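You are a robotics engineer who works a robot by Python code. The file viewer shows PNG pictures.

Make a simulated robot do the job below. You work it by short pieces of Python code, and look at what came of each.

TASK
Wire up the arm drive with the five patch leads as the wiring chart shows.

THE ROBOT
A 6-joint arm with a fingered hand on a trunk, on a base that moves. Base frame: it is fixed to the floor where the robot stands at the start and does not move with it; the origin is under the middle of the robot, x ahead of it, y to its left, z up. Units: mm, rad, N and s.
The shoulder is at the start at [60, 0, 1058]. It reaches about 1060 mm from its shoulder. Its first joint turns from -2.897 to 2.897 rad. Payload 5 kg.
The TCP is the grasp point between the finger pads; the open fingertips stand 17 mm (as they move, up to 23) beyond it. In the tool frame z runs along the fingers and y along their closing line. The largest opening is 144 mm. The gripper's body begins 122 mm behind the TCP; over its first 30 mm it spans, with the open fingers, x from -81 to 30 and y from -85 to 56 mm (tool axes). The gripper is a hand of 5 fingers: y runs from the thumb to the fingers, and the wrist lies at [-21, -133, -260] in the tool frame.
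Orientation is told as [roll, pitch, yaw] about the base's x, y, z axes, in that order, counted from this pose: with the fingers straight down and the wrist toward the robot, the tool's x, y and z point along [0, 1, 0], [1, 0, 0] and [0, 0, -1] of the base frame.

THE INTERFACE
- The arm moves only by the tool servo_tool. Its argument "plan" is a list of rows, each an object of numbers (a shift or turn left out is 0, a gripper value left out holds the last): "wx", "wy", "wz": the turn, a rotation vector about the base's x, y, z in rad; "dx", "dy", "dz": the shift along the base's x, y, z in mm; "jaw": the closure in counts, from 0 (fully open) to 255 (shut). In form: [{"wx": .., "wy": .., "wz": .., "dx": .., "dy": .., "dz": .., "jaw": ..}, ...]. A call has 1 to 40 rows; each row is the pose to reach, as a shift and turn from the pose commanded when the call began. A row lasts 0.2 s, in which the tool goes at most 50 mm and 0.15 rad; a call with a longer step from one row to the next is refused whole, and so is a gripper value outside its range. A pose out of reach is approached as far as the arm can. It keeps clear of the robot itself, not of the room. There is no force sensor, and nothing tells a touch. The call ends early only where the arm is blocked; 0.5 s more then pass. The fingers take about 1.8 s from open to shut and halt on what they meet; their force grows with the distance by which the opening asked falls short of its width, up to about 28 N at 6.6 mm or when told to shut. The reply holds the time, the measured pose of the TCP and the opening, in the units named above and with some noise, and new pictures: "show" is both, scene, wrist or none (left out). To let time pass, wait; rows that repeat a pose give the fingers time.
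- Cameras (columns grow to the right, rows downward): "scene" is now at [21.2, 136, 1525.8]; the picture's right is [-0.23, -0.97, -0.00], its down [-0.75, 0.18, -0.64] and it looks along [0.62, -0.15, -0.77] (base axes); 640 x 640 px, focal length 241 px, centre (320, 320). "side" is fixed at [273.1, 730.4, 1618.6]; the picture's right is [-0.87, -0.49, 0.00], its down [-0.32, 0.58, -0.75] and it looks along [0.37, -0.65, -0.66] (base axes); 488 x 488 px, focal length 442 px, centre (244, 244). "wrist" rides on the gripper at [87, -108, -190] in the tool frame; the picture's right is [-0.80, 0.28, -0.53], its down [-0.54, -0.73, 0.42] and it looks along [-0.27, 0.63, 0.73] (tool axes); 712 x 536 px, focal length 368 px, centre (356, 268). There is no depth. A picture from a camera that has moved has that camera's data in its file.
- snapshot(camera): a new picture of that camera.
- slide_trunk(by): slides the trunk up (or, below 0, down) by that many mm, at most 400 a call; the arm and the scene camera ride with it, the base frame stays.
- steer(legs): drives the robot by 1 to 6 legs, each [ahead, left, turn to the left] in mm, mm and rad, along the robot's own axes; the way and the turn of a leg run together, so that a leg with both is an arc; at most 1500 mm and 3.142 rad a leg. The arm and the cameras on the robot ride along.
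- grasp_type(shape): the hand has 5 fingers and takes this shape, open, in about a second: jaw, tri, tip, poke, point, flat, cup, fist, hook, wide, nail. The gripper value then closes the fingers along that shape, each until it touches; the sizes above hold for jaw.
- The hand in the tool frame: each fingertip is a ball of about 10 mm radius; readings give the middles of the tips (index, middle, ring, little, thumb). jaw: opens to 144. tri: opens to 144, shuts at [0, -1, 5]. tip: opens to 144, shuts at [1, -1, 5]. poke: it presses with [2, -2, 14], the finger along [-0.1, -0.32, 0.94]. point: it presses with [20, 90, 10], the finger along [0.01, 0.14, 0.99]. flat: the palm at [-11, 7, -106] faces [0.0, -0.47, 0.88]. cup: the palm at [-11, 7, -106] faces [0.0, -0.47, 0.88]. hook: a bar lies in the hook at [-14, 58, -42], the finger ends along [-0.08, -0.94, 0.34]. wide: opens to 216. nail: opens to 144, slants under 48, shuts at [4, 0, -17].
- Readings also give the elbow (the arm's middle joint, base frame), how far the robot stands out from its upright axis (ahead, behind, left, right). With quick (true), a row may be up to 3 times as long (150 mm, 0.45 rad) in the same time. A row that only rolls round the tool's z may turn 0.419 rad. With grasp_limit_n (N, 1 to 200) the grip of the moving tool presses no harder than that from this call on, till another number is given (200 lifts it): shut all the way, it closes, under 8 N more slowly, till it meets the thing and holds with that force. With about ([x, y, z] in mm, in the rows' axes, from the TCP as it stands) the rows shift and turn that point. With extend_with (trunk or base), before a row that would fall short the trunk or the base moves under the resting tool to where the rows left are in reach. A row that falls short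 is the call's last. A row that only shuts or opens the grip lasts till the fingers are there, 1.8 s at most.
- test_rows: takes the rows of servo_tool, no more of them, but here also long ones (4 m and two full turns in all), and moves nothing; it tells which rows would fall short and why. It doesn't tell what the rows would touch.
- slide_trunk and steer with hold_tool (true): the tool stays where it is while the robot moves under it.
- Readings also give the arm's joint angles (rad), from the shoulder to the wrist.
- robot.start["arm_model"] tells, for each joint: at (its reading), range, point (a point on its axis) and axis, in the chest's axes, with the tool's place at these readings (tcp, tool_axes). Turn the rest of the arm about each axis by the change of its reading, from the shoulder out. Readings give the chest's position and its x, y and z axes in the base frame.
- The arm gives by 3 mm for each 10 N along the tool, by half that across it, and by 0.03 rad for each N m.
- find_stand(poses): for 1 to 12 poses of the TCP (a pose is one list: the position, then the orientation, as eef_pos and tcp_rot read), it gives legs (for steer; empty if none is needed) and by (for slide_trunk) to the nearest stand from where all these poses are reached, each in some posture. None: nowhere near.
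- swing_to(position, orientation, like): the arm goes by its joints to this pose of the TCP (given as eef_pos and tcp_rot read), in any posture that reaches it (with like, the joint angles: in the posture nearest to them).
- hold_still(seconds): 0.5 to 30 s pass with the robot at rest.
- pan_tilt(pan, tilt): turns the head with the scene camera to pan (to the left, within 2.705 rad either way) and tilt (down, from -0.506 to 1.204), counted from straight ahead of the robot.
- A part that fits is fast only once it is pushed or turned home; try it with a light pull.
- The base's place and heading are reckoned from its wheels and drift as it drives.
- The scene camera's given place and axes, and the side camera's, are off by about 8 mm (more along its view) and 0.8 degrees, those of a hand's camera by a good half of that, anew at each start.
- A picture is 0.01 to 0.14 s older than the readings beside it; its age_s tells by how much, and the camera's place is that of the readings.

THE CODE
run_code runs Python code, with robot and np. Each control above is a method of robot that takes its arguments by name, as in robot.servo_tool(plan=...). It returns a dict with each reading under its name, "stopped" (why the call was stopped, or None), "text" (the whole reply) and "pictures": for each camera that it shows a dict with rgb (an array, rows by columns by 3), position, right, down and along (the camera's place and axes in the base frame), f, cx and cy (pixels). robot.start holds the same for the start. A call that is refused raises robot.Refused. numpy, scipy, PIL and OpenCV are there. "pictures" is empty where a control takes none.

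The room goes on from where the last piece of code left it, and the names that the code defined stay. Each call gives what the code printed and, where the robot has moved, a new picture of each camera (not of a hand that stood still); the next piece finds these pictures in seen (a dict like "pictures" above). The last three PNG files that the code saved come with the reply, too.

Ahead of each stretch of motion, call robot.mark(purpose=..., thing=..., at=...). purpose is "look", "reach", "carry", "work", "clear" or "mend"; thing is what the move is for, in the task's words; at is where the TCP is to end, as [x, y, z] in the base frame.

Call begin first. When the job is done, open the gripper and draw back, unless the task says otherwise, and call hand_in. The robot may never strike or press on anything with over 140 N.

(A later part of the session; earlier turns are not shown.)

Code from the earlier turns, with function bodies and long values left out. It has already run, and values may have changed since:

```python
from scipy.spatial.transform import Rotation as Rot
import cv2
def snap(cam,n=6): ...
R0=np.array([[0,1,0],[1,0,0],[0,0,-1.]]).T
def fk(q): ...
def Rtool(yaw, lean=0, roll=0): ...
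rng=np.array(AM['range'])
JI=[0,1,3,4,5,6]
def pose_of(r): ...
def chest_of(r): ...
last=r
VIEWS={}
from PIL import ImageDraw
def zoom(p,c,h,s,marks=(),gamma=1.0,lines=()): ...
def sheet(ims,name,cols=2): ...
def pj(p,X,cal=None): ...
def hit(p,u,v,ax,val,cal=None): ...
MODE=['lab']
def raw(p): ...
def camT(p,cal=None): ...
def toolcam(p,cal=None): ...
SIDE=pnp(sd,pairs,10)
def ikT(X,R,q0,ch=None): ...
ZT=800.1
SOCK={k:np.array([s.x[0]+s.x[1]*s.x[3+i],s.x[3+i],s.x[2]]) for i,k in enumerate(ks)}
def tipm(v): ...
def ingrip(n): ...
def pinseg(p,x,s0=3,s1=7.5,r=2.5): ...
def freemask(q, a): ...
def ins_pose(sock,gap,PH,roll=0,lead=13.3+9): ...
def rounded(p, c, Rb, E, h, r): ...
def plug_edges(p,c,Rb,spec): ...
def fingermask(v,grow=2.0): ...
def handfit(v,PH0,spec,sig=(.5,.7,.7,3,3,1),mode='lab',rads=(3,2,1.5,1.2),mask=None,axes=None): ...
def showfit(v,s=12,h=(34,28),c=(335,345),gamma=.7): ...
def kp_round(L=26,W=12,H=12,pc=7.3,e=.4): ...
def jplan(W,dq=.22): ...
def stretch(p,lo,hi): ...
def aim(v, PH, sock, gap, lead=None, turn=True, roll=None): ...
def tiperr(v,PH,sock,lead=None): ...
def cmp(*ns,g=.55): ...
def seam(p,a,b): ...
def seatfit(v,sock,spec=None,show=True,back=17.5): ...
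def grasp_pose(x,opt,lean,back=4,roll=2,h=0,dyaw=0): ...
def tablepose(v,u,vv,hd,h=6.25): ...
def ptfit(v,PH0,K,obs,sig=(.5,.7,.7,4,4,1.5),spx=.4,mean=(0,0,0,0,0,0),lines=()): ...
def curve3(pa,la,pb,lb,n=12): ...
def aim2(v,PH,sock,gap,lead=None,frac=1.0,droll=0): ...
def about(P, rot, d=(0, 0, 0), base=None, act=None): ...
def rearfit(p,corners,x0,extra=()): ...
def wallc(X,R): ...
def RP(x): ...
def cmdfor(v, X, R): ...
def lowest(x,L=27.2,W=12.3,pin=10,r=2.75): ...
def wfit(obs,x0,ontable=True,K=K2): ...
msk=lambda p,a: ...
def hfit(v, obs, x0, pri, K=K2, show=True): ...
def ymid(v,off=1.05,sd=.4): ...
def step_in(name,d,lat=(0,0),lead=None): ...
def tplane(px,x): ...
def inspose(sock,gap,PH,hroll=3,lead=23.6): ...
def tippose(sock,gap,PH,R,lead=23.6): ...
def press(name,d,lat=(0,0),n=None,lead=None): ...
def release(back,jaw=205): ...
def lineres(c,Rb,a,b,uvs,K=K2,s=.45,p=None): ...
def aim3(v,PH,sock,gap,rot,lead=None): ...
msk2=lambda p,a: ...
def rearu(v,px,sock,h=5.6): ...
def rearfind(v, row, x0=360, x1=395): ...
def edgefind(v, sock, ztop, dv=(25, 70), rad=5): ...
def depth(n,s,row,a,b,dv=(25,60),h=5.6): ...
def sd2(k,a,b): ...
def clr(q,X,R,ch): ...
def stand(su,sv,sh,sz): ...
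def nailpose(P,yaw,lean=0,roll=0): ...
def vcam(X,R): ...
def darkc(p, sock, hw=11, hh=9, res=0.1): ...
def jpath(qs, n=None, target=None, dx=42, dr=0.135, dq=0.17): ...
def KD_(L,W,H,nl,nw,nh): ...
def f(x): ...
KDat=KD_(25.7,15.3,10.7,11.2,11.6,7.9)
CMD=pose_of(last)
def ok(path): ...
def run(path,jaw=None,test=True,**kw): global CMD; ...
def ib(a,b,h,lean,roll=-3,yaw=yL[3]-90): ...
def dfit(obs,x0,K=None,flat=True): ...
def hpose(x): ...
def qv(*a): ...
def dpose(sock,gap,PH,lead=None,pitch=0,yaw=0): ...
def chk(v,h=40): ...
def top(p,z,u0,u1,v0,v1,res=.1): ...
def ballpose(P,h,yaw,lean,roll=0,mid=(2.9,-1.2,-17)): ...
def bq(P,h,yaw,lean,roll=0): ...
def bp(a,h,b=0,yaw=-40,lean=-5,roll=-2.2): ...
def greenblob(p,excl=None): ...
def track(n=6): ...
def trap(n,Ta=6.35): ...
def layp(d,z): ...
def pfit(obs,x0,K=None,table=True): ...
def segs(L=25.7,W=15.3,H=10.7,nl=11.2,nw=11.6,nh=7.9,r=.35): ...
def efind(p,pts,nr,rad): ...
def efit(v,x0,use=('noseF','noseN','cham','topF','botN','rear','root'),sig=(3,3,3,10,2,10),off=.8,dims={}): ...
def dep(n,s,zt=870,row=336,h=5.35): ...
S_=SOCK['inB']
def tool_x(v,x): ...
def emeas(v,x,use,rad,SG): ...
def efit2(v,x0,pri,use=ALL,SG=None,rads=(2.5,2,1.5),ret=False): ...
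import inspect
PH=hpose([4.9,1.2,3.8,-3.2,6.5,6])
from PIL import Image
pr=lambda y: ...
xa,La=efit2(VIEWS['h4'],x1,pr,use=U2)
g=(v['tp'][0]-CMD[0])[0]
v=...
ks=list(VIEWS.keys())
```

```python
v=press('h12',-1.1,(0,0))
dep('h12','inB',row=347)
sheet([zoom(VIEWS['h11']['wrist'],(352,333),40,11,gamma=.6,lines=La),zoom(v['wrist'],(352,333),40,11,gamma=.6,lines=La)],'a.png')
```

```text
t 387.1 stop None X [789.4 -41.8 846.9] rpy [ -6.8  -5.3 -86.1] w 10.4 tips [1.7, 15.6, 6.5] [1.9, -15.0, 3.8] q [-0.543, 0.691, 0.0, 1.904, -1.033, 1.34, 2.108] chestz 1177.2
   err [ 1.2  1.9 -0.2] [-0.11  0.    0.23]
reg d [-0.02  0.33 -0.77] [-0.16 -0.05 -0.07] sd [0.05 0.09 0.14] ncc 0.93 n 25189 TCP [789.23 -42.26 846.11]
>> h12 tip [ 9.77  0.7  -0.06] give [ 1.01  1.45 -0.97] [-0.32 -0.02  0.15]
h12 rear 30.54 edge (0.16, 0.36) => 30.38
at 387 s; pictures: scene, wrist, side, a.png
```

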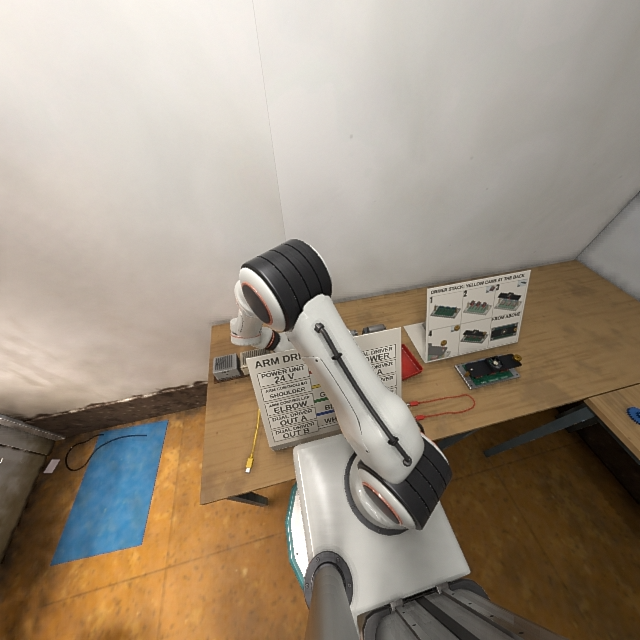

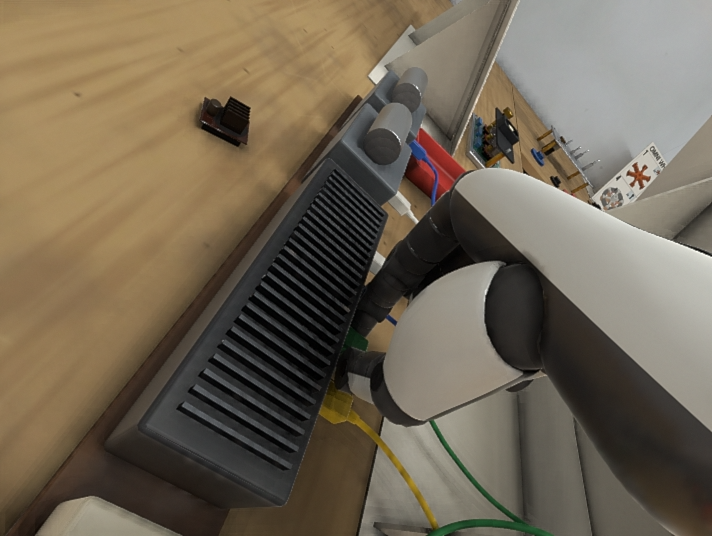

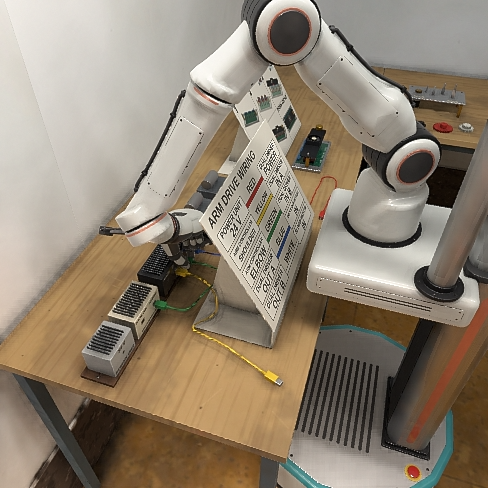

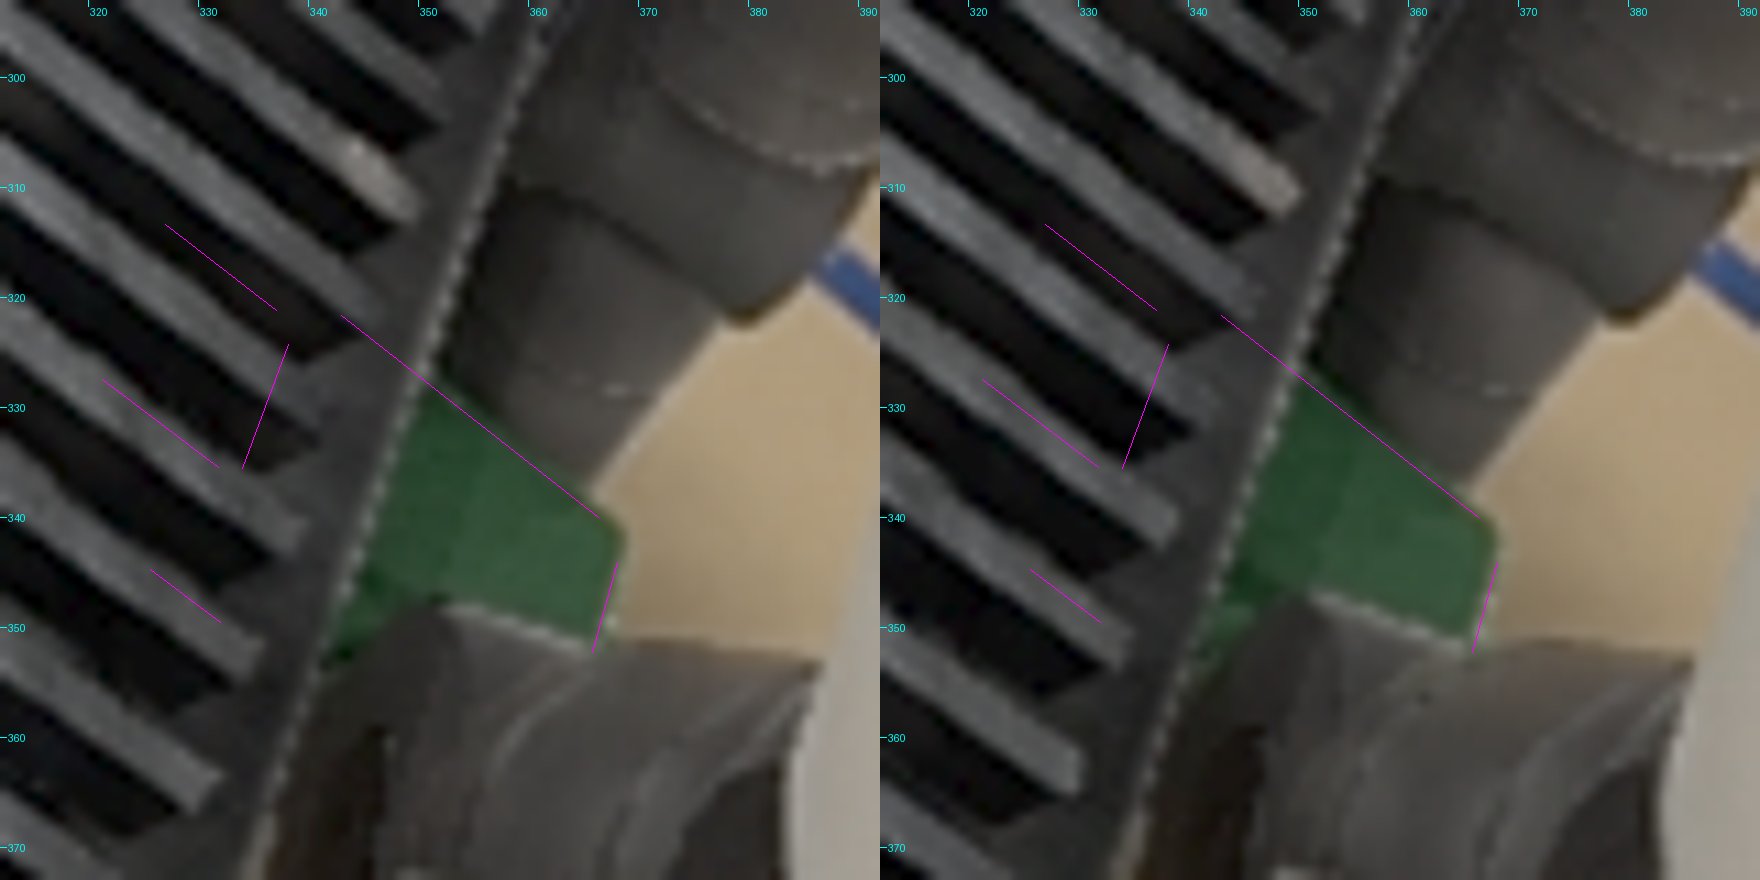

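```python
for k in ['h5','h6','h7','h8','h9','h10','h11','h12']:
    w=VIEWS[k];MODE[0]='chroma'
    r=[]
    for row in (345,347,349):
        px=rearfind(w,row,360,378);r.append((round(px[0],2),rearu(w,px,S_,5.35)))
    print(k,r,'TCP',(w['tp'][0]-S_).round(2),'give',(w['tp'][0]-w['cmd'][0]).round(2),edgefind(w,S_,868,(25,55)))
```

```text
h5 [(np.float64(367.47), 43.81), (np.float64(367.07), 43.95), (np.float64(366.41), 43.89)] TCP [-35.73   0.18   4.65] give [ 0.04  1.05 -0.34] (-0.13, 0.09)
h6 [(np.float64(368.14), 35.91), (np.float64(367.55), 35.91), (np.float64(367.13), 36.03)] TCP [-28.01   1.14   3.63] give [-0.44  1.43 -0.56] (-0.07, 0.18)
h7 [(np.float64(369.02), 30.57), (np.float64(368.38), 30.52), (np.float64(368.21), 30.83)] TCP [-22.52  -0.25   2.81] give [-1.95  0.07 -1.58] (0.12, 0.29)
h8 [(np.float64(369.51), 29.32), (np.float64(369.21), 29.52), (np.float64(368.65), 29.53)] TCP [-20.27   0.49   3.69] give [-3.9   0.27 -1.4 ] (0.03, 0.69)
h9 [(np.float64(369.63), 28.29), (np.float64(369.28), 28.46), (np.float64(369.08), 28.74)] TCP [-19.11  -0.07   3.73] give [-4.34 -0.39 -1.76] (0.07, 0.35)
h10 [(np.float64(370.03), 28.56), (np.float64(369.39), 28.5), (np.float64(369.19), 28.78)] TCP [-18.96   0.07   3.9 ] give [-5.39 -0.27 -1.79] (0.0, 0.48)
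h11 [(np.float64(368.02), 28.55), (np.float64(367.39), 28.51), (np.float64(367.13), 28.76)] TCP [-20.52   1.28   3.95] give [ 0.43  1.01 -1.14] (0.05, 0.49)
h12 [(np.float64(367.3), 28.62), (np.float64(367.05), 28.88), (np.float64(366.38), 28.81)] TCP [-21.04   1.7    4.12] give [ 1.01  1.45 -0.97] (0.16, 0.36)
at 387 s; pictures: none, as the robot has not moved
```

```python
sd=snap('side',8);sd['CM']=SIDE;sc=snap('scene',8)
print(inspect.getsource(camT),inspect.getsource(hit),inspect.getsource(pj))
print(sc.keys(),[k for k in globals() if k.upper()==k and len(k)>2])
print(last['joint angles'],chest_of(last))
ims=[top(sd,ZT+5,440,640,100,300,res=.25),zoom(sd,(272,378),40,10),zoom(sc,(250,465),40,10)]
sheet(ims,'a.png',3)
for n in ('g1','g2','g3','g4','g5','g6','g7','g8','g9','g10','g11','g12','g13','g14','g15'):
    w=VIEWS[n];X,R=pose_of(w['r']);print(n,X.round(),Rot.from_matrix(R@R0.T).as_euler('xyz',degrees=True).round(),np.array(w['r']['joint angles'])[JI],w['r']['width'])
```

```text
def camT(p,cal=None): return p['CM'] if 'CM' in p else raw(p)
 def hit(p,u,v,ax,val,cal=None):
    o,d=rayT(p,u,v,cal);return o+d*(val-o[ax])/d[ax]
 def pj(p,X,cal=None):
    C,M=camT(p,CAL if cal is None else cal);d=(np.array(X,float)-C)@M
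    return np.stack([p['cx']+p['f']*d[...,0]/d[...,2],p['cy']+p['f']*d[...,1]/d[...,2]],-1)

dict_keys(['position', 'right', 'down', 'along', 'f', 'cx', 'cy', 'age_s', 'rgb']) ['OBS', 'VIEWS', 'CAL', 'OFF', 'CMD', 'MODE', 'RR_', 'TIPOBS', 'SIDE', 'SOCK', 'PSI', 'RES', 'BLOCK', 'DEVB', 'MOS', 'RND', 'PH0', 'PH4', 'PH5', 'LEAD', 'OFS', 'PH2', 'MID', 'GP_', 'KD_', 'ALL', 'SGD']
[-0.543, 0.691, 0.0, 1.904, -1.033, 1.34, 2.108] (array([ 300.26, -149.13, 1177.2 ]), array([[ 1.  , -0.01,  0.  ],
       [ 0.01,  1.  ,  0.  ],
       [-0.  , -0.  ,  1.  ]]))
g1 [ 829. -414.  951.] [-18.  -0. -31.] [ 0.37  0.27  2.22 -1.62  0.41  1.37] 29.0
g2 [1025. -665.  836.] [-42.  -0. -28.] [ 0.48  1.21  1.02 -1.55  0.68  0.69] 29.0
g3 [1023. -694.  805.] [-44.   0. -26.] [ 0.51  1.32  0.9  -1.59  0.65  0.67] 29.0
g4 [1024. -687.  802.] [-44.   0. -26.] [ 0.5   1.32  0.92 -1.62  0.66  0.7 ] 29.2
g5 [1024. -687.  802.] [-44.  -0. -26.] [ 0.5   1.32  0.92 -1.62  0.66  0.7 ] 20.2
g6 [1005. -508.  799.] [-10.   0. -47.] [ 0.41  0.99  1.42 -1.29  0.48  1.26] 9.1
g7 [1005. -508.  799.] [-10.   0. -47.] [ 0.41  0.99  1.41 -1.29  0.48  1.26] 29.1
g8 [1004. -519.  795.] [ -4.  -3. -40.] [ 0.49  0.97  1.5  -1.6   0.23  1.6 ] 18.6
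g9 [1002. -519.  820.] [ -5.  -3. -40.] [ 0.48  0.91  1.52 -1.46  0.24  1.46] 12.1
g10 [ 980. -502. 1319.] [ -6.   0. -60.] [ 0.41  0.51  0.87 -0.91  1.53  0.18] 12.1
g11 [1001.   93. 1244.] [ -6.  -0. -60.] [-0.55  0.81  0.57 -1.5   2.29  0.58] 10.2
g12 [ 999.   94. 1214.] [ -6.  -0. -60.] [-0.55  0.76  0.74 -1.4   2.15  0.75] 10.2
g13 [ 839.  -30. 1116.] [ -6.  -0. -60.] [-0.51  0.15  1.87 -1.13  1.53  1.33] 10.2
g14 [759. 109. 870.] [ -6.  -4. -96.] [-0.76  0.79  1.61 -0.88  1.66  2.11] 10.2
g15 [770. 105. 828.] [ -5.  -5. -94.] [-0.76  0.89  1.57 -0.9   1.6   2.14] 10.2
at 387 s; pictures: none, as the robot has not moved
```

```python
ims=[top(sd,ZT+5,440,640,100,300,res=.25),zoom(sd,(272,378),40,10)]
sheet(ims,'a.png',2)
for n in ['f%d'%i for i in range(1,16)]:
    w=VIEWS[n];X,R=pose_of(w['r']);print(n,X.round(),Rot.from_matrix(R@R0.T).as_euler('xyz',degrees=True).round(),np.array(w['r']['joint angles'])[JI],w['r']['width'])
print(rng,KDat)
```

```text
f1 [759. 160. 895.] [  0.  -0. -38.] [-0.92  0.49  2.05 -1.19  1.    2.04] 24.7
f2 [580. 282. 915.] [-3.  5. 65.] [-1.06  0.24  2.34 -1.12  0.02  1.02] 131.9
f3 [500. 289. 835.] [-4.  0. 80.] [-1.19  0.43  2.45 -0.07 -0.45  0.08] 41.0
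f4 [501. 293. 800.] [-3. -1. 81.] [-1.16  0.56  2.41 -0.09 -0.56  0.12] 25.9
f5 [549. 280. 798.] [-3. -1. 81.] [-1.01  0.57  2.38 -0.28 -0.58  0.19] 26.0
f6 [495. 242. 802.] [-3. -3. 82.] [-1.1   0.53  2.56 -0.08 -0.75  0.14] 26.0
f7 [503. 291. 811.] [-3. -2. 81.] [-1.15  0.53  2.44 -0.11 -0.61  0.15] 25.8
f8 [501. 294. 795.] [-3. -2. 81.] [-1.16  0.58  2.42 -0.06 -0.64  0.12] 26.2
f9 [502. 291. 794.] [-3. -2. 81.] [-1.16  0.58  2.42 -0.07 -0.64  0.13] 15.3
f10 [506. 290. 825.] [-3. -2. 81.] [-1.14  0.47  2.45 -0.14 -0.54  0.15] 8.9
f11 [506. 290. 825.] [-3. -2. 81.] [-1.14  0.48  2.45 -0.14 -0.54  0.15] 9.8
f12 [506. 290. 825.] [-3. -2. 81.] [-1.14  0.48  2.45 -0.14 -0.54  0.15] 9.9
f13 [761.  -4. 870.] [ -7.   0. -85.] [-0.59  0.58  1.97 -0.92  1.31  2.07] 10.7
f14 [766.  -6. 832.] [ -7.   0. -85.] [-0.59  0.68  1.94 -0.92  1.24  2.12] 10.6
f15 [769.  -5. 828.] [ -6.   0. -85.] [-0.59  0.67  1.96 -0.93  1.2   2.16] 10.6
[[-2.86  2.86]
 [-1.47  2.06]
 [ 0.    0.  ]
 [ 0.03  2.57]
 [-2.86  2.86]
 [-2.86  2.86]
 [-3.    3.  ]] {'TFF': [12.85, -7.65, 5.35], 'TFN': [12.85, 7.65, 5.35], 'TRF': [-12.85, -7.65, 5.35], 'TRN': [-12.85, 7.65, 5.35], 'BFN': [12.85, 7.65, -5.35], 'BRN': [-12.85, 7.65, -5.35], 'BFF': [12.85, -7.65, -5.35], 'NFF': [24.049999999999997, -5.8, 3.95], 'NFN': [24.049999999999997, 5.8, 3.95], 'NBN': [24.049999999999997, 5.8, -3.95], 'NRN': [12.85, 5.8, 3.95], 'NRF': [12.85, -5.8, 3.95], 'tip': [26.049999999999997, 0, 0], 'c': [0, 0, 0]}
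at 387 s; pictures: a.png
```

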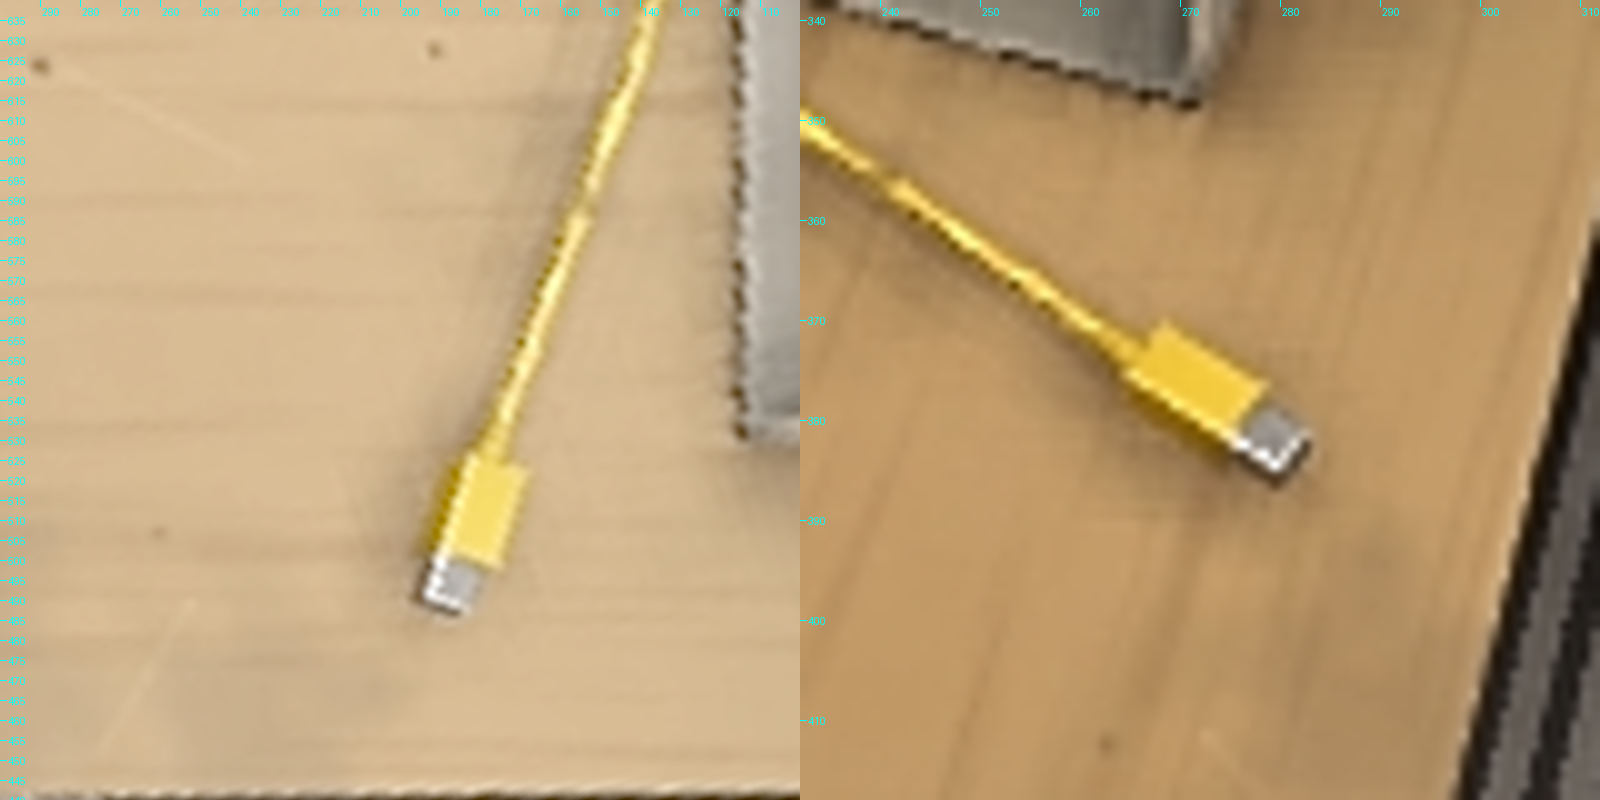

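```python
for n in ks[4:84]:
    w=VIEWS[n];X,R=pose_of(w['r']);tp=np.array(w['r']['fingertips']);m=X+R@(tp[0]+tp[4])/2
    print(n,'nail' if tp[0][2]<-5 else 'tip ','mid',m.round(1),Rot.from_matrix(R@R0.T).as_euler('xyz',degrees=True).round(),w['r']['width'],tp[0],tp[4])
```

```text
b1 nail mid [ 893.1 -154.7 1148. ] [-0. -0. -8.] 33.6 [  2.6  27.1 -14.4] [  3.3 -27.4 -18.6]
b1t tip  mid [ 890.  -157.  1127.4] [-0. -0. -8.] 134.1 [-0.5 75.2  5.5] [  1.3 -80.9   2.3]
b2 tip  mid [960.1 -28.  879.4] [  0.   0. -12.] 27.9 [ 0.1 25.5  6.4] [ -0.3 -25.7   4.2]
b3 tip  mid [967.7 -17.5 811.7] [  4.   0. -20.] 28.0 [-0.2 23.9  6.3] [ -0.3 -25.7   4.2]
b4 tip  mid [968.1 -18.  812.2] [  5.   0. -20.] 27.4 [ 0.6 20.8  5.4] [  1.4 -28.2   5. ]
b5 tip  mid [970.9 -19.5 811.6] [  5.  -0. -20.] 18.8 [ 1.2 18.2  6.7] [ -0.1 -23.9   5.2]
b6 tip  mid [967.6 -16.1 814. ] [  4.   0. -20.] 27.1 [ 1.8 16.1  3.1] [  1.3 -13.    1.3]
b7 tip  mid [967.3 -16.5 813.4] [  4.   0. -20.] 23.9 [ 2.2 18.   4.1] [ -0.2 -15.    2.1]
b8 tip  mid [967.  -15.9 813.2] [  4.   0. -20.] 20.2 [ 2.3 15.8  3.7] [  0.9 -13.2   1.6]
b9 tip  mid [966.9 -15.4 839. ] [  4.   0. -20.] 17.3 [ 2.3 15.8  3.7] [  1.1 -13.5   2.9]
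L1 tip  mid [905.6 -36.5 924.5] [-32.   0.  88.] 17.0 [ 1.2 16.2  4.3] [  1.4 -12.4   3. ]
L2 tip  mid [ 835.7 -337.1  933.3] [-26.   0.  90.] 15.0 [ 1.2 16.2  4.3] [  1.8 -12.8   2.5]
D1 tip  mid [ 835.7 -337.1  933.3] [-26.   0.  90.] 15.0 [ 1.2 16.2  4.3] [  1.8 -12.8   2.5]
w1 tip  mid [ 973.4 -298.3  816.8] [-6. -2. 15.] 20.9 [ 0.8 20.   5.8] [  0.2 -23.5   4.4]
w2 tip  mid [ 973.4 -299.1  813.5] [-6. -2. 17.] 21.0 [ 0.8 20.   5.8] [ -0.7 -22.2   3.7]
w3 tip  mid [ 971.5 -299.   812.8] [-6. -2. 17.] 7.3 [ 1.8 12.1  5.8] [  0.3 -16.8   4.8]
w4 tip  mid [ 971.5 -299.4  813.2] [-6. -2. 17.] 5.7 [ 2.  11.2  5.4] [ -0.9 -16.1   3.9]
w5 tip  mid [ 970.  -297.9  829.8] [-6. -2. 17.] 5.1 [ 1.9 11.3  5.9] [ -0.9 -16.1   3.9]
w6 tip  mid [ 777.4 -122.1  850. ] [ -8.  -2. -95.] 4.3 [ 1.9 11.3  5.9] [  1.3 -15.8   5.3]
w7 tip  mid [ 765.9 -122.   848.4] [ -7.  -2. -95.] 4.6 [ 1.9 11.3  5.9] [  1.2 -15.9   3.8]
w8 tip  mid [ 781.4 -123.   848.3] [ -9.  -2. -91.] 4.6 [ 1.9 11.3  5.9] [  1.2 -15.9   3.8]
w9 tip  mid [ 787.1 -121.6  850.9] [ -9.  -2. -91.] 4.6 [ 1.8 11.1  5.9] [  1.2 -15.9   3.8]
w10 tip  mid [ 789.3 -125.   850.9] [-10.  -2. -91.] 4.4 [ 1.9 12.7  6. ] [ -0.8 -14.9   3.7]
w11 tip  mid [ 790.8 -123.3  850.4] [ -9.  -2. -91.] 4.5 [ 1.9 12.7  6. ] [  0.7 -14.5   3.4]
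w12 tip  mid [ 790.4 -123.2  850.2] [ -9.  -2. -91.] 4.5 [ 1.9 12.7  6. ] [  0.7 -14.5   3.4]
w13 tip  mid [ 788.9 -123.6  850.3] [ -9.  -2. -91.] 4.5 [ 1.3 11.1  6. ] [  1.  -15.9   4.1]
w14 tip  mid [ 789.  -122.7  848.7] [ -9.  -2. -91.] 4.5 [ 3.1 11.2  5.9] [  1.  -15.9   4.1]
w15 tip  mid [ 758.6 -124.   899.2] [ -5.  -2. -90.] 30.3 [-0.5 25.7  5.7] [  0.9 -25.5   3.8]
w16 tip  mid [ 789.  -125.5  841.5] [ -5.  -2. -89.] 7.2 [ 0.8 13.7  5. ] [ -0.9 -13.9   3.6]
w17 tip  mid [ 788.9 -125.6  843.3] [ -5.  -2. -90.] 6.9 [ 0.8 13.7  5. ] [ -1.7 -13.9   3.2]
w18 tip  mid [ 816.6 -159.1  935.1] [ -3.  -2. -86.] 26.7 [ 0.9 23.   6.2] [  0.1 -23.5   3.2]
x1 tip  mid [ 996.2 -253.   818. ] [ -3.   2. -77.] 26.7 [ 0.9 23.   6.2] [  0.1 -23.5   3.2]
x2 tip  mid [ 998.9 -254.9  814.5] [ -3.   2. -77.] 9.8 [ 2.9 13.2  4.7] [ -2.  -13.7   2.6]
x3 tip  mid [ 777.3 -220.4  849.8] [ -3.   2. -97.] 8.5 [ 4.  13.5  5.7] [  3.1 -14.    3.5]
x4 tip  mid [ 786.8 -223.5  850.2] [ -4.   2. -86.] 8.5 [ 4.  13.5  5.7] [  3.1 -14.    3.5]
x5 tip  mid [ 791.  -223.1  849.8] [ -4.   2. -86.] 0.0 [2.7 8.3 6.9] [  0.9 -10.2   4.5]
y1 tip  mid [ 790.6 -125.5  841.5] [ -5.  -1. -87.] 23.7 [ 0.7 21.2  5.5] [  0.4 -24.1   4.2]
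z0 tip  mid [ 790.7 -126.5  842.5] [ -5.  -1. -87.] 8.7 [ 1.  12.8  4.7] [  0.1 -13.4   3.1]
z1 tip  mid [ 790.3 -126.5  842.1] [ -5.  -1. -87.] 8.8 [ 1.  12.8  4.7] [  0.1 -13.4   3.1]
z2 tip  mid [ 786.1 -125.7  843.5] [ -5.  -1. -87.] 8.8 [ 1.  12.8  4.7] [  0.1 -13.4   3.1]
z3 tip  mid [ 847.6 -196.8 1385.5] [  0.   0. -82.] 8.8 [ 1.  12.8  4.7] [  0.1 -13.4   3.1]
z4 tip  mid [ 863.9  -45.2 1104.2] [  0.  -0. -72.] 8.7 [ 3.1 13.3  5.2] [  1.2 -14.    4.2]
z5 tip  mid [ 771.4 -124.4  842. ] [ -5.  -1. -87.] 8.8 [ 1.9 13.6  4.8] [  2.2 -14.6   3.8]
z5b tip  mid [ 771.4 -124.4  842. ] [ -5.  -1. -87.] 8.8 [ 1.9 13.6  4.8] [  2.2 -14.6   3.8]
z6 tip  mid [ 782.5 -126.6  842. ] [ -3.   4. -81.] 8.8 [ 1.9 13.6  4.8] [  2.2 -14.6   3.8]
z7 tip  mid [ 788.  -126.7  841.6] [ -4.   4. -81.] 8.6 [ 1.8 13.5  4.7] [  1.2 -13.3   3.5]
z8 tip  mid [ 789.7 -125.   842.1] [ -4.   4. -86.] 8.6 [ 1.8 13.5  4.7] [  0.1 -13.9   3.4]
z9 tip  mid [ 790.6 -126.9  842.5] [ -4.   4. -86.] 8.5 [ 1.8 13.5  4.7] [ -0.9 -13.8   4.2]
z10 tip  mid [ 790.7 -126.3  842.3] [ -4.   4. -86.] 8.3 [ 2.8 12.8  4.4] [ -0.9 -13.8   4.2]
z11 tip  mid [ 790.7 -124.8  843.2] [ -4.   4. -85.] 8.0 [ 1.4 13.3  5.1] [  1.8 -14.5   3.8]
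a1 tip  mid [912.5 -47.4 902.5] [-22.  11. -78.] 28.3 [ 1.1 24.8  5.7] [  0.2 -24.5   4. ]
a2 tip  mid [937.6 -39.5 819.9] [-19.  12. -77.] 8.0 [ 2.  11.5  5.8] [  0.3 -18.4   4.1]
a3 tip  mid [951.6   8.6 816.5] [-12.   6. -42.] 25.8 [ 1.  24.1  6.1] [  0.5 -25.1   5.2]
a4 tip  mid [947.2   1.4 813.3] [-19.   2. -37.] 27.4 [-0.1 23.3  5. ] [  0.5 -25.1   5.2]
a5 tip  mid [949.4  -0.9 814.6] [-19.   0. -36.] 9.7 [ 0.6 19.5  6.9] [  0.5 -17.3   5.2]
a6 tip  mid [947.   -0.  815.6] [-19.   0. -36.] 5.7 [ 2.6 13.4  5.9] [ -0.3 -15.4   3.9]
a7 tip  mid [ 766.9 -226.5  843. ] [ -3.   3. -96.] 6.8 [ 3.  13.5  6. ] [  2.1 -13.    3.9]
a8 tip  mid [ 779.1 -223.3  842.1] [ -3.   2. -94.] 6.7 [ 0.8 15.2  6. ] [  1.9 -12.8   3.9]
a9 tip  mid [ 783.6 -223.3  842.4] [ -4.   3. -92.] 6.7 [ 0.8 15.2  6. ] [  1.9 -12.8   3.9]
a10 tip  mid [ 786.4 -222.2  842.3] [ -4.   3. -92.] 6.7 [ 0.8 15.2  6. ] [  1.5 -14.    3.6]
a11 tip  mid [ 785.  -222.5  841.4] [ -4.   3. -92.] 6.2 [ 0.5 14.2  6.4] [  0.  -13.7   5.2]
a12 tip  mid [ 786.4 -222.8  841.1] [ -4.   3. -92.] 6.2 [ 0.5 14.2  6.4] [ -0.5 -13.2   4.1]
a13 tip  mid [ 787.3 -223.2  840.8] [ -4.   3. -92.] 6.1 [ 0.5 14.2  6.4] [ -1.5 -12.9   3.6]
a14 tip  mid [ 788.4 -222.9  841.5] [ -4.   3. -92.] 6.1 [ 0.5 14.2  6.4] [ -1.5 -12.9   3.6]
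a15 tip  mid [ 789.3 -224.1  840.8] [ -4.   3. -92.] 6.0 [ 0.5 14.2  6.4] [ -1.5 -12.9   3.6]
a16 tip  mid [ 788.1 -221.8  842.9] [ -4.   3. -92.] 6.1 [ 1.8 13.9  6.4] [  1.2 -14.4   4.2]
c1 nail mid [ 969.9 -345.9  842.5] [ -2.   0. -96.] 40.0 [  2.9  25.9 -16.2] [  1.8 -29.7 -16.7]
c2 nail mid [ 967.  -351.2  813.8] [ -2.   0. -96.] 29.9 [  2.5  25.4 -16. ] [  2.7 -26.4 -18.9]
c3 nail mid [ 970.8 -351.3  812.3] [ -2.   0. -96.] 30.2 [  2.5  25.4 -16. ] [  2.7 -26.4 -18.9]
c4 nail mid [ 971.8 -349.1  809.5] [ -2.   0. -96.] 11.3 [  5.4  13.9 -15.5] [  3.2 -17.7 -17.7]
c5 nail mid [ 970.6 -349.2  810.1] [ -2.   0. -96.] 8.7 [  5.   12.  -16.3] [  1.6 -15.7 -18.7]
c6 nail mid [ 971.  -343.5  843.3] [ -2.   0. -96.] 7.4 [  5.   12.  -16.3] [  1.6 -15.5 -18.6]
c7 nail mid [ 984.5 -303.4 1237.6] [  0.   0. -82.] 7.6 [  5.   12.  -16.3] [  3.7 -15.7 -17.7]
c8 nail mid [ 823.9 -287.4 1018.1] [ -2.   2. -90.] 7.6 [  5.   12.  -16.3] [  4.2 -15.7 -18.9]
c9 nail mid [ 785.7 -351.7  922.2] [ -3.   6. -90.] 7.6 [  5.   12.  -16.3] [  4.2 -15.7 -18.9]
c10 nail mid [ 781.1 -341.   847.4] [ -3.   8. -90.] 7.6 [  5.   12.  -16.3] [  4.2 -15.7 -18.9]
c11 nail mid [ 794.  -344.3  845.8] [ -2.   8. -88.] 6.1 [  9.1  12.7 -14.6] [  4.9 -14.9 -18. ]
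c12 nail mid [ 796.2 -342.1  846.7] [ -2.   8. -88.] 6.3 [  5.5  12.2 -16.8] [  4.4 -15.7 -18. ]
c13 nail mid [ 798.2 -342.7  847.8] [ -2.   8. -88.] 6.3 [  5.5  12.2 -16.8] [  3.4 -14.3 -18. ]
c14 nail mid [ 797.1 -343.7  846.7] [ -2.   8. -88.] 6.4 [  5.5  12.2 -16.8] [  3.4 -14.5 -17.7]
at 387 s; pictures: none, as the robot has not moved
```

```python
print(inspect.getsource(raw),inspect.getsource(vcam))
sheet([top(sc,ZT+3,400,700,-700,-300,res=.5),zoom(sc,(440,405),(50,40),8)],'a.png',2)
sheet([zoom(sd,(320,200),40,10),top(sd,ZT+3,400,700,-700,-300,res=.5)],'b.png',2)
```

```text
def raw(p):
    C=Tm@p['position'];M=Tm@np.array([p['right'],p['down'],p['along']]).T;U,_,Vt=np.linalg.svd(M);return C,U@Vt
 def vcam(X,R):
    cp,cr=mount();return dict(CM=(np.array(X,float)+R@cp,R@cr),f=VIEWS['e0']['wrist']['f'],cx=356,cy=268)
at 387 s; pictures: a.png, b.png
```

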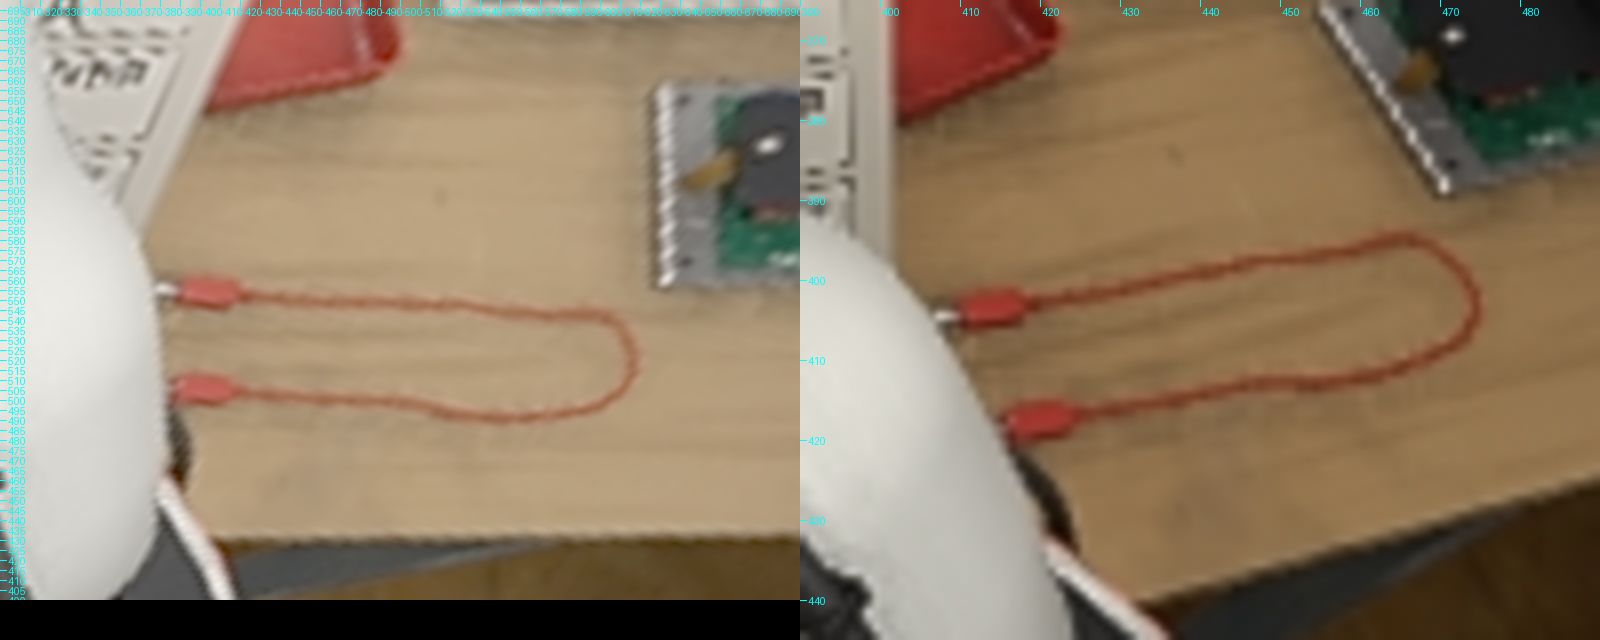

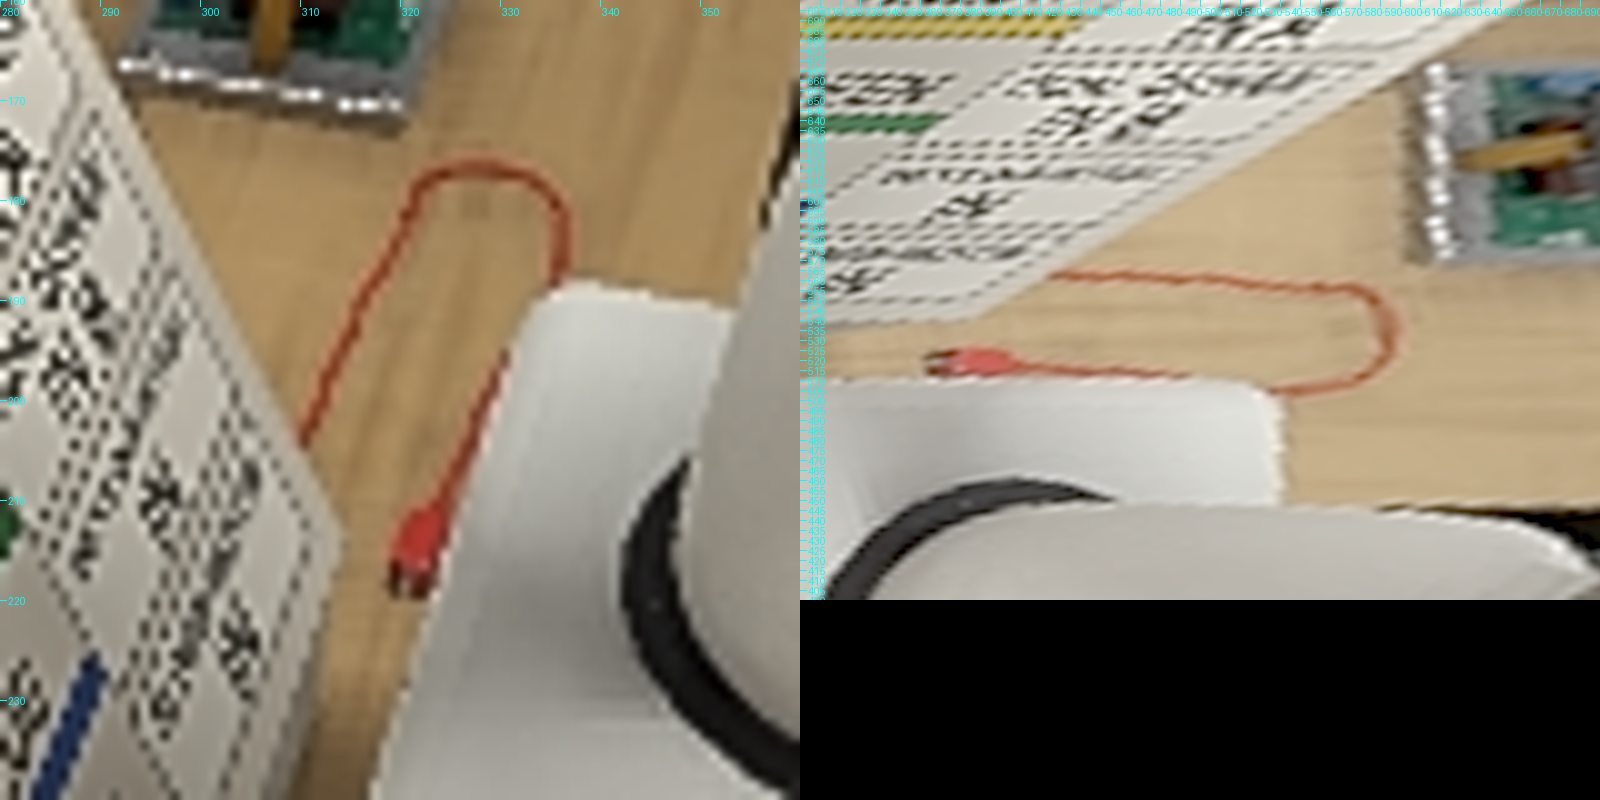

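```python
def tplane(v,x,y0,y1,z0,z1,res=.2):
    p=toolcam(v['wrist']);Z,Y=np.meshgrid(np.arange(z0,z1,res),np.arange(y0,y1,res),indexing='ij')
    q=pj(p,np.stack([np.full_like(Z,x),Y,Z],-1)).astype(np.float32)-.5
    a=cv2.remap(p['rgb'],q[...,0],q[...,1],cv2.INTER_CUBIC);im=Image.fromarray((255*(a/255.)**.6).astype(np.uint8));d=ImageDraw.Draw(im)
    for t in range(y0,y1,10): d.line([((t-y0)/res,0),((t-y0)/res,8)],fill=(0,255,255));d.text(((t-y0)/res+2,8),str(t),fill=(0,255,255))
    for t in range(z0,z1,10): d.line([(0,(t-z0)/res),(8,(t-z0)/res)],fill=(0,255,255));d.text((10,(t-z0)/res-5),str(t),fill=(0,255,255))
    for b in np.array(v['r']['fingertips'])[[0,4]]:
        c=((b[1]-y0)/res,(b[2]-z0)/res);d.ellipse([c[0]-10/res,c[1]-10/res,c[0]+10/res,c[1]+10/res],outline=(255,0,255))
    return im
sheet([tplane(VIEWS['c2'],3,-90,90,-100,10),tplane(VIEWS['f10'],3,-90,90,-100,10),tplane(VIEWS['w2'],1,-90,90,-90,20),tplane(VIEWS['h4'],1,-90,90,-90,20)],'a.png')
```

```text
at 387 s; pictures: a.png
```

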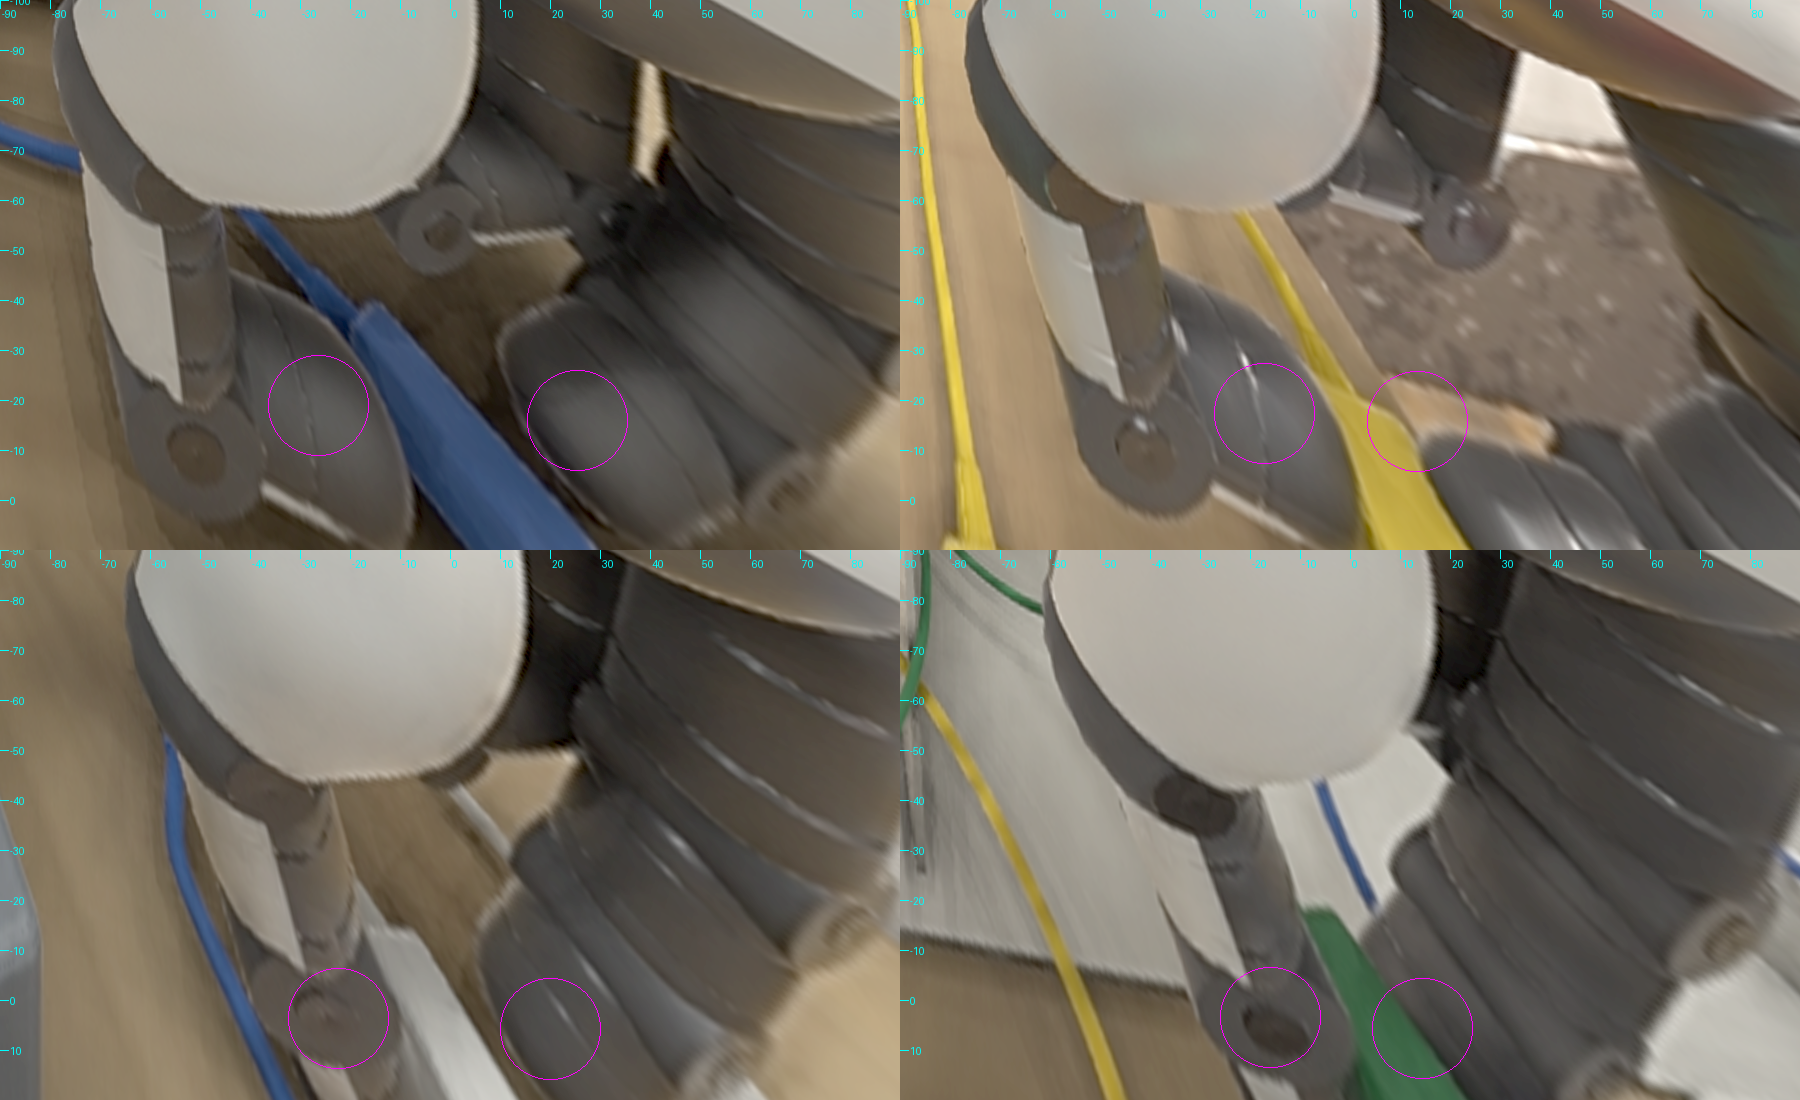

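```python
print('chest corners',hit(sd,333.5,188.5,2,983).round(),hit(sd,310,262,2,983).round())
print(fk(np.zeros(7))[0].round())
POS={'ypick':(*ballpose((517,181),10.3,73,-3,-2),qv(-1.16,.58,2.42,-.06,-.64,.12)),
     'sho':(np.array([781,160,829.]),Rtool(-88,-3,-4),qv(-.76,.89,1.57,-.9,1.6,2.14)),
     'rpick':(*ballpose((514,-393),10.3,0,-3,-2),qv(.8,.5,2.4,-1.6,.5,1.5)),
     'psu':(np.array([783,246,829.]),Rtool(-88,-3,-4),qv(-.76,.89,1.57,-.9,1.6,2.14)),
     'lay':(np.array([990,160,1214.]),Rtool(-60,0,-5),qv(-.55,.76,.74,-1.4,2.15,.75)),
     'tip':(np.array([950,110,815.]),Rtool(-70,15,-3),qv(-.55,.9,1.3,-1.,1.3,1.7)),
     'pow':(np.array([789,36,840.]),Rtool(-88,-3,-2),qv(-.55,.7,1.9,-1.,1.3,2.1))}
for su,sv in [(300,-149),(200,-149),(170,-149),(170,-100),(140,-100),(140,-60),(110,-60)]:
    ch=stand(su,sv,0.4,1177.2);print('stand',su,sv)
    for k,(X,R,q0) in POS.items():
        q,e=ikT(X,R,q0,ch);print('   ',k,q[JI].round(2),round(e,1),clr(q,X,R,ch)['chart1'])
```

```text
chest corners [ 488. -268.  983.] [488.   8. 983.]
[[  60.    0. -171.]
 [  60.    1.    0.]
 [  60.    1.  106.]
 [  99.    1.  354.]
 [  60.    1.  485.]
 [  60.    1.  764.]
 [  60.    1.  834.]
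 [ 110.   22. 1052.]]
stand 300 -149
    ypick [-0.95  0.54  2.57 -0.17 -0.66  0.17] 25.1 (309, 112, 50, 177)
    sho [-0.84  0.93  1.47 -0.93  1.62  2.12] 0.0 (256, 143, 178, 282)
    rpick [ 1.53  0.56  2.57 -1.31 -0.8   0.19] 6.0 (309, 256, 127, 172)
    psu [-0.92  1.11  1.13 -0.98  1.85  2.  ] 0.0 (219, 175, 234, 343)
    lay [-0.67  0.79  0.72 -1.47  2.13  0.91] 0.0 (270, 325, 353, 467)
    tip [-0.67  0.93  1.56 -1.27  1.12  2.4 ] 0.0 (239, 98, 186, 307)
    pow [-0.66  0.73  1.81 -0.94  1.35  2.18] 0.0 (280, 82, 115, 226)
stand 200 -149
    ypick [-0.69  0.56  2.49 -0.39 -0.71  0.17] 0.0 (391, 135, 50, 177)
    sho [-0.73  1.11  1.11 -1.05  1.77  1.89] 0.0 (250, 128, 178, 282)
    rpick [ 1.16  0.56  2.53 -0.95 -0.77  0.19] 0.0 (395, 252, 127, 172)
    psu [-0.81  1.37  0.61 -1.19  2.13  1.66] 0.0 (201, 151, 234, 343)
    lay [-0.6   1.1   0.21 -1.48  2.11  0.75] 28.7 (236, 261, 353, 467)
    tip [-0.57  1.12  1.18 -1.24  1.2   2.14] 0.0 (227, 67, 186, 307)
    pow [-0.56  0.9   1.49 -1.01  1.47  1.99] 0.0 (300, 68, 115, 226)
stand 170 -149
    ypick [-0.63  0.58  2.43 -0.51 -0.67  0.22] 0.0 (409, 135, 50, 177)
    sho [-0.7   1.19  0.97 -1.09  1.84  1.81] 0.0 (246, 123, 178, 282)
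    rpick [ 1.07  0.56  2.5  -0.89 -0.75  0.22] 0.0 (421, 252, 127, 172)
    psu [-0.78  1.59  0.21 -1.39  2.38  1.39] 2.8 (184, 138, 234, 343)
    lay [-0.58  1.11  0.21 -1.42  2.    0.81] 41.9 (251, 263, 352, 467)
    tip [-0.55  1.19  1.03 -1.22  1.24  2.04] 0.0 (221, 56, 186, 307)
    pow [-0.53  0.95  1.37 -1.03  1.52  1.92] 0.0 (296, 63, 115, 226)
stand 170 -100
    ypick [-0.5   0.56  2.5  -0.59 -0.72  0.19] 0.0 (404, 135, 50, 177)
    sho [-0.64  1.09  1.16 -1.06  1.7   1.88] 0.0 (266, 139, 178, 282)
    rpick [ 1.14  0.6   2.38 -1.08 -0.72  0.36] 0.0 (421, 252, 127, 172)
    psu [-0.74  1.3   0.76 -1.15  1.99  1.71] 0.0 (228, 174, 234, 343)
    lay [-0.52  1.1   0.21 -1.43  2.03  0.73] 28.2 (247, 264, 353, 467)
    tip [-0.49  1.12  1.17 -1.25  1.13  2.11] 0.0 (236, 71, 186, 307)
    pow [-0.46  0.9   1.48 -1.04  1.43  1.94] 0.0 (308, 69, 115, 226)
stand 140 -100
    ypick [-0.45  0.58  2.43 -0.7  -0.69  0.26] 0.0 (422, 135, 50, 177)
    sho [-0.62  1.16  1.01 -1.1   1.77  1.79] 0.0 (263, 135, 178, 282)
    rpick [ 1.06  0.61  2.34 -1.04 -0.69  0.38] 0.0 (447, 252, 127, 172)
    psu [-0.71  1.45  0.47 -1.26  2.15  1.53] 0.0 (218, 166, 234, 343)
    lay [-0.5   1.11  0.21 -1.38  1.92  0.8 ] 42.0 (262, 266, 351, 467)
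    tip [-0.47  1.2   1.01 -1.23  1.18  2.01] 0.0 (231, 60, 186, 307)
    pow [-0.44  0.96  1.36 -1.06  1.48  1.88] 0.0 (304, 64, 115, 226)
stand 140 -60
    ypick [-0.34  0.57  2.47 -0.79 -0.72  0.24] 0.0 (419, 135, 50, 177)
    sho [-0.57  1.09  1.15 -1.09  1.67  1.84] 0.0 (276, 147, 178, 282)
    rpick [ 1.11  0.65  2.24 -1.2  -0.68  0.5 ] 0.0 (447, 252, 127, 172)
    psu [-0.67  1.28  0.79 -1.15  1.93  1.7 ] 0.0 (247, 189, 234, 343)
    lay [-0.46  1.1   0.21 -1.38  1.94  0.74] 32.1 (259, 268, 353, 467)
    tip [-0.41  1.15  1.12 -1.24  1.1   2.05] 0.0 (241, 72, 186, 307)
    pow [-0.38  0.92  1.43 -1.07  1.41  1.89] 0.0 (312, 68, 115, 226)
stand 110 -60
    ypick [-0.31  0.59  2.39 -0.9  -0.69  0.32] 0.0 (435, 135, 50, 177)
    sho [-0.55  1.17  0.99 -1.12  1.74  1.76] 0.0 (273, 143, 178, 282)
    rpick [ 1.05  0.66  2.2  -1.17 -0.66  0.53] 0.0 (473, 252, 127, 172)
    psu [-0.64  1.43  0.51 -1.25  2.08  1.53] 0.0 (238, 182, 234, 343)
    lay [-0.44  1.11  0.21 -1.33  1.84  0.8 ] 46.3 (276, 270, 350, 467)
    tip [-0.4   1.24  0.94 -1.22  1.15  1.94] 0.0 (237, 62, 186, 307)
    pow [-0.37  0.99  1.3  -1.08  1.47  1.82] 0.0 (308, 63, 115, 226)
at 387 s; pictures: none, as the robot has not moved
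```

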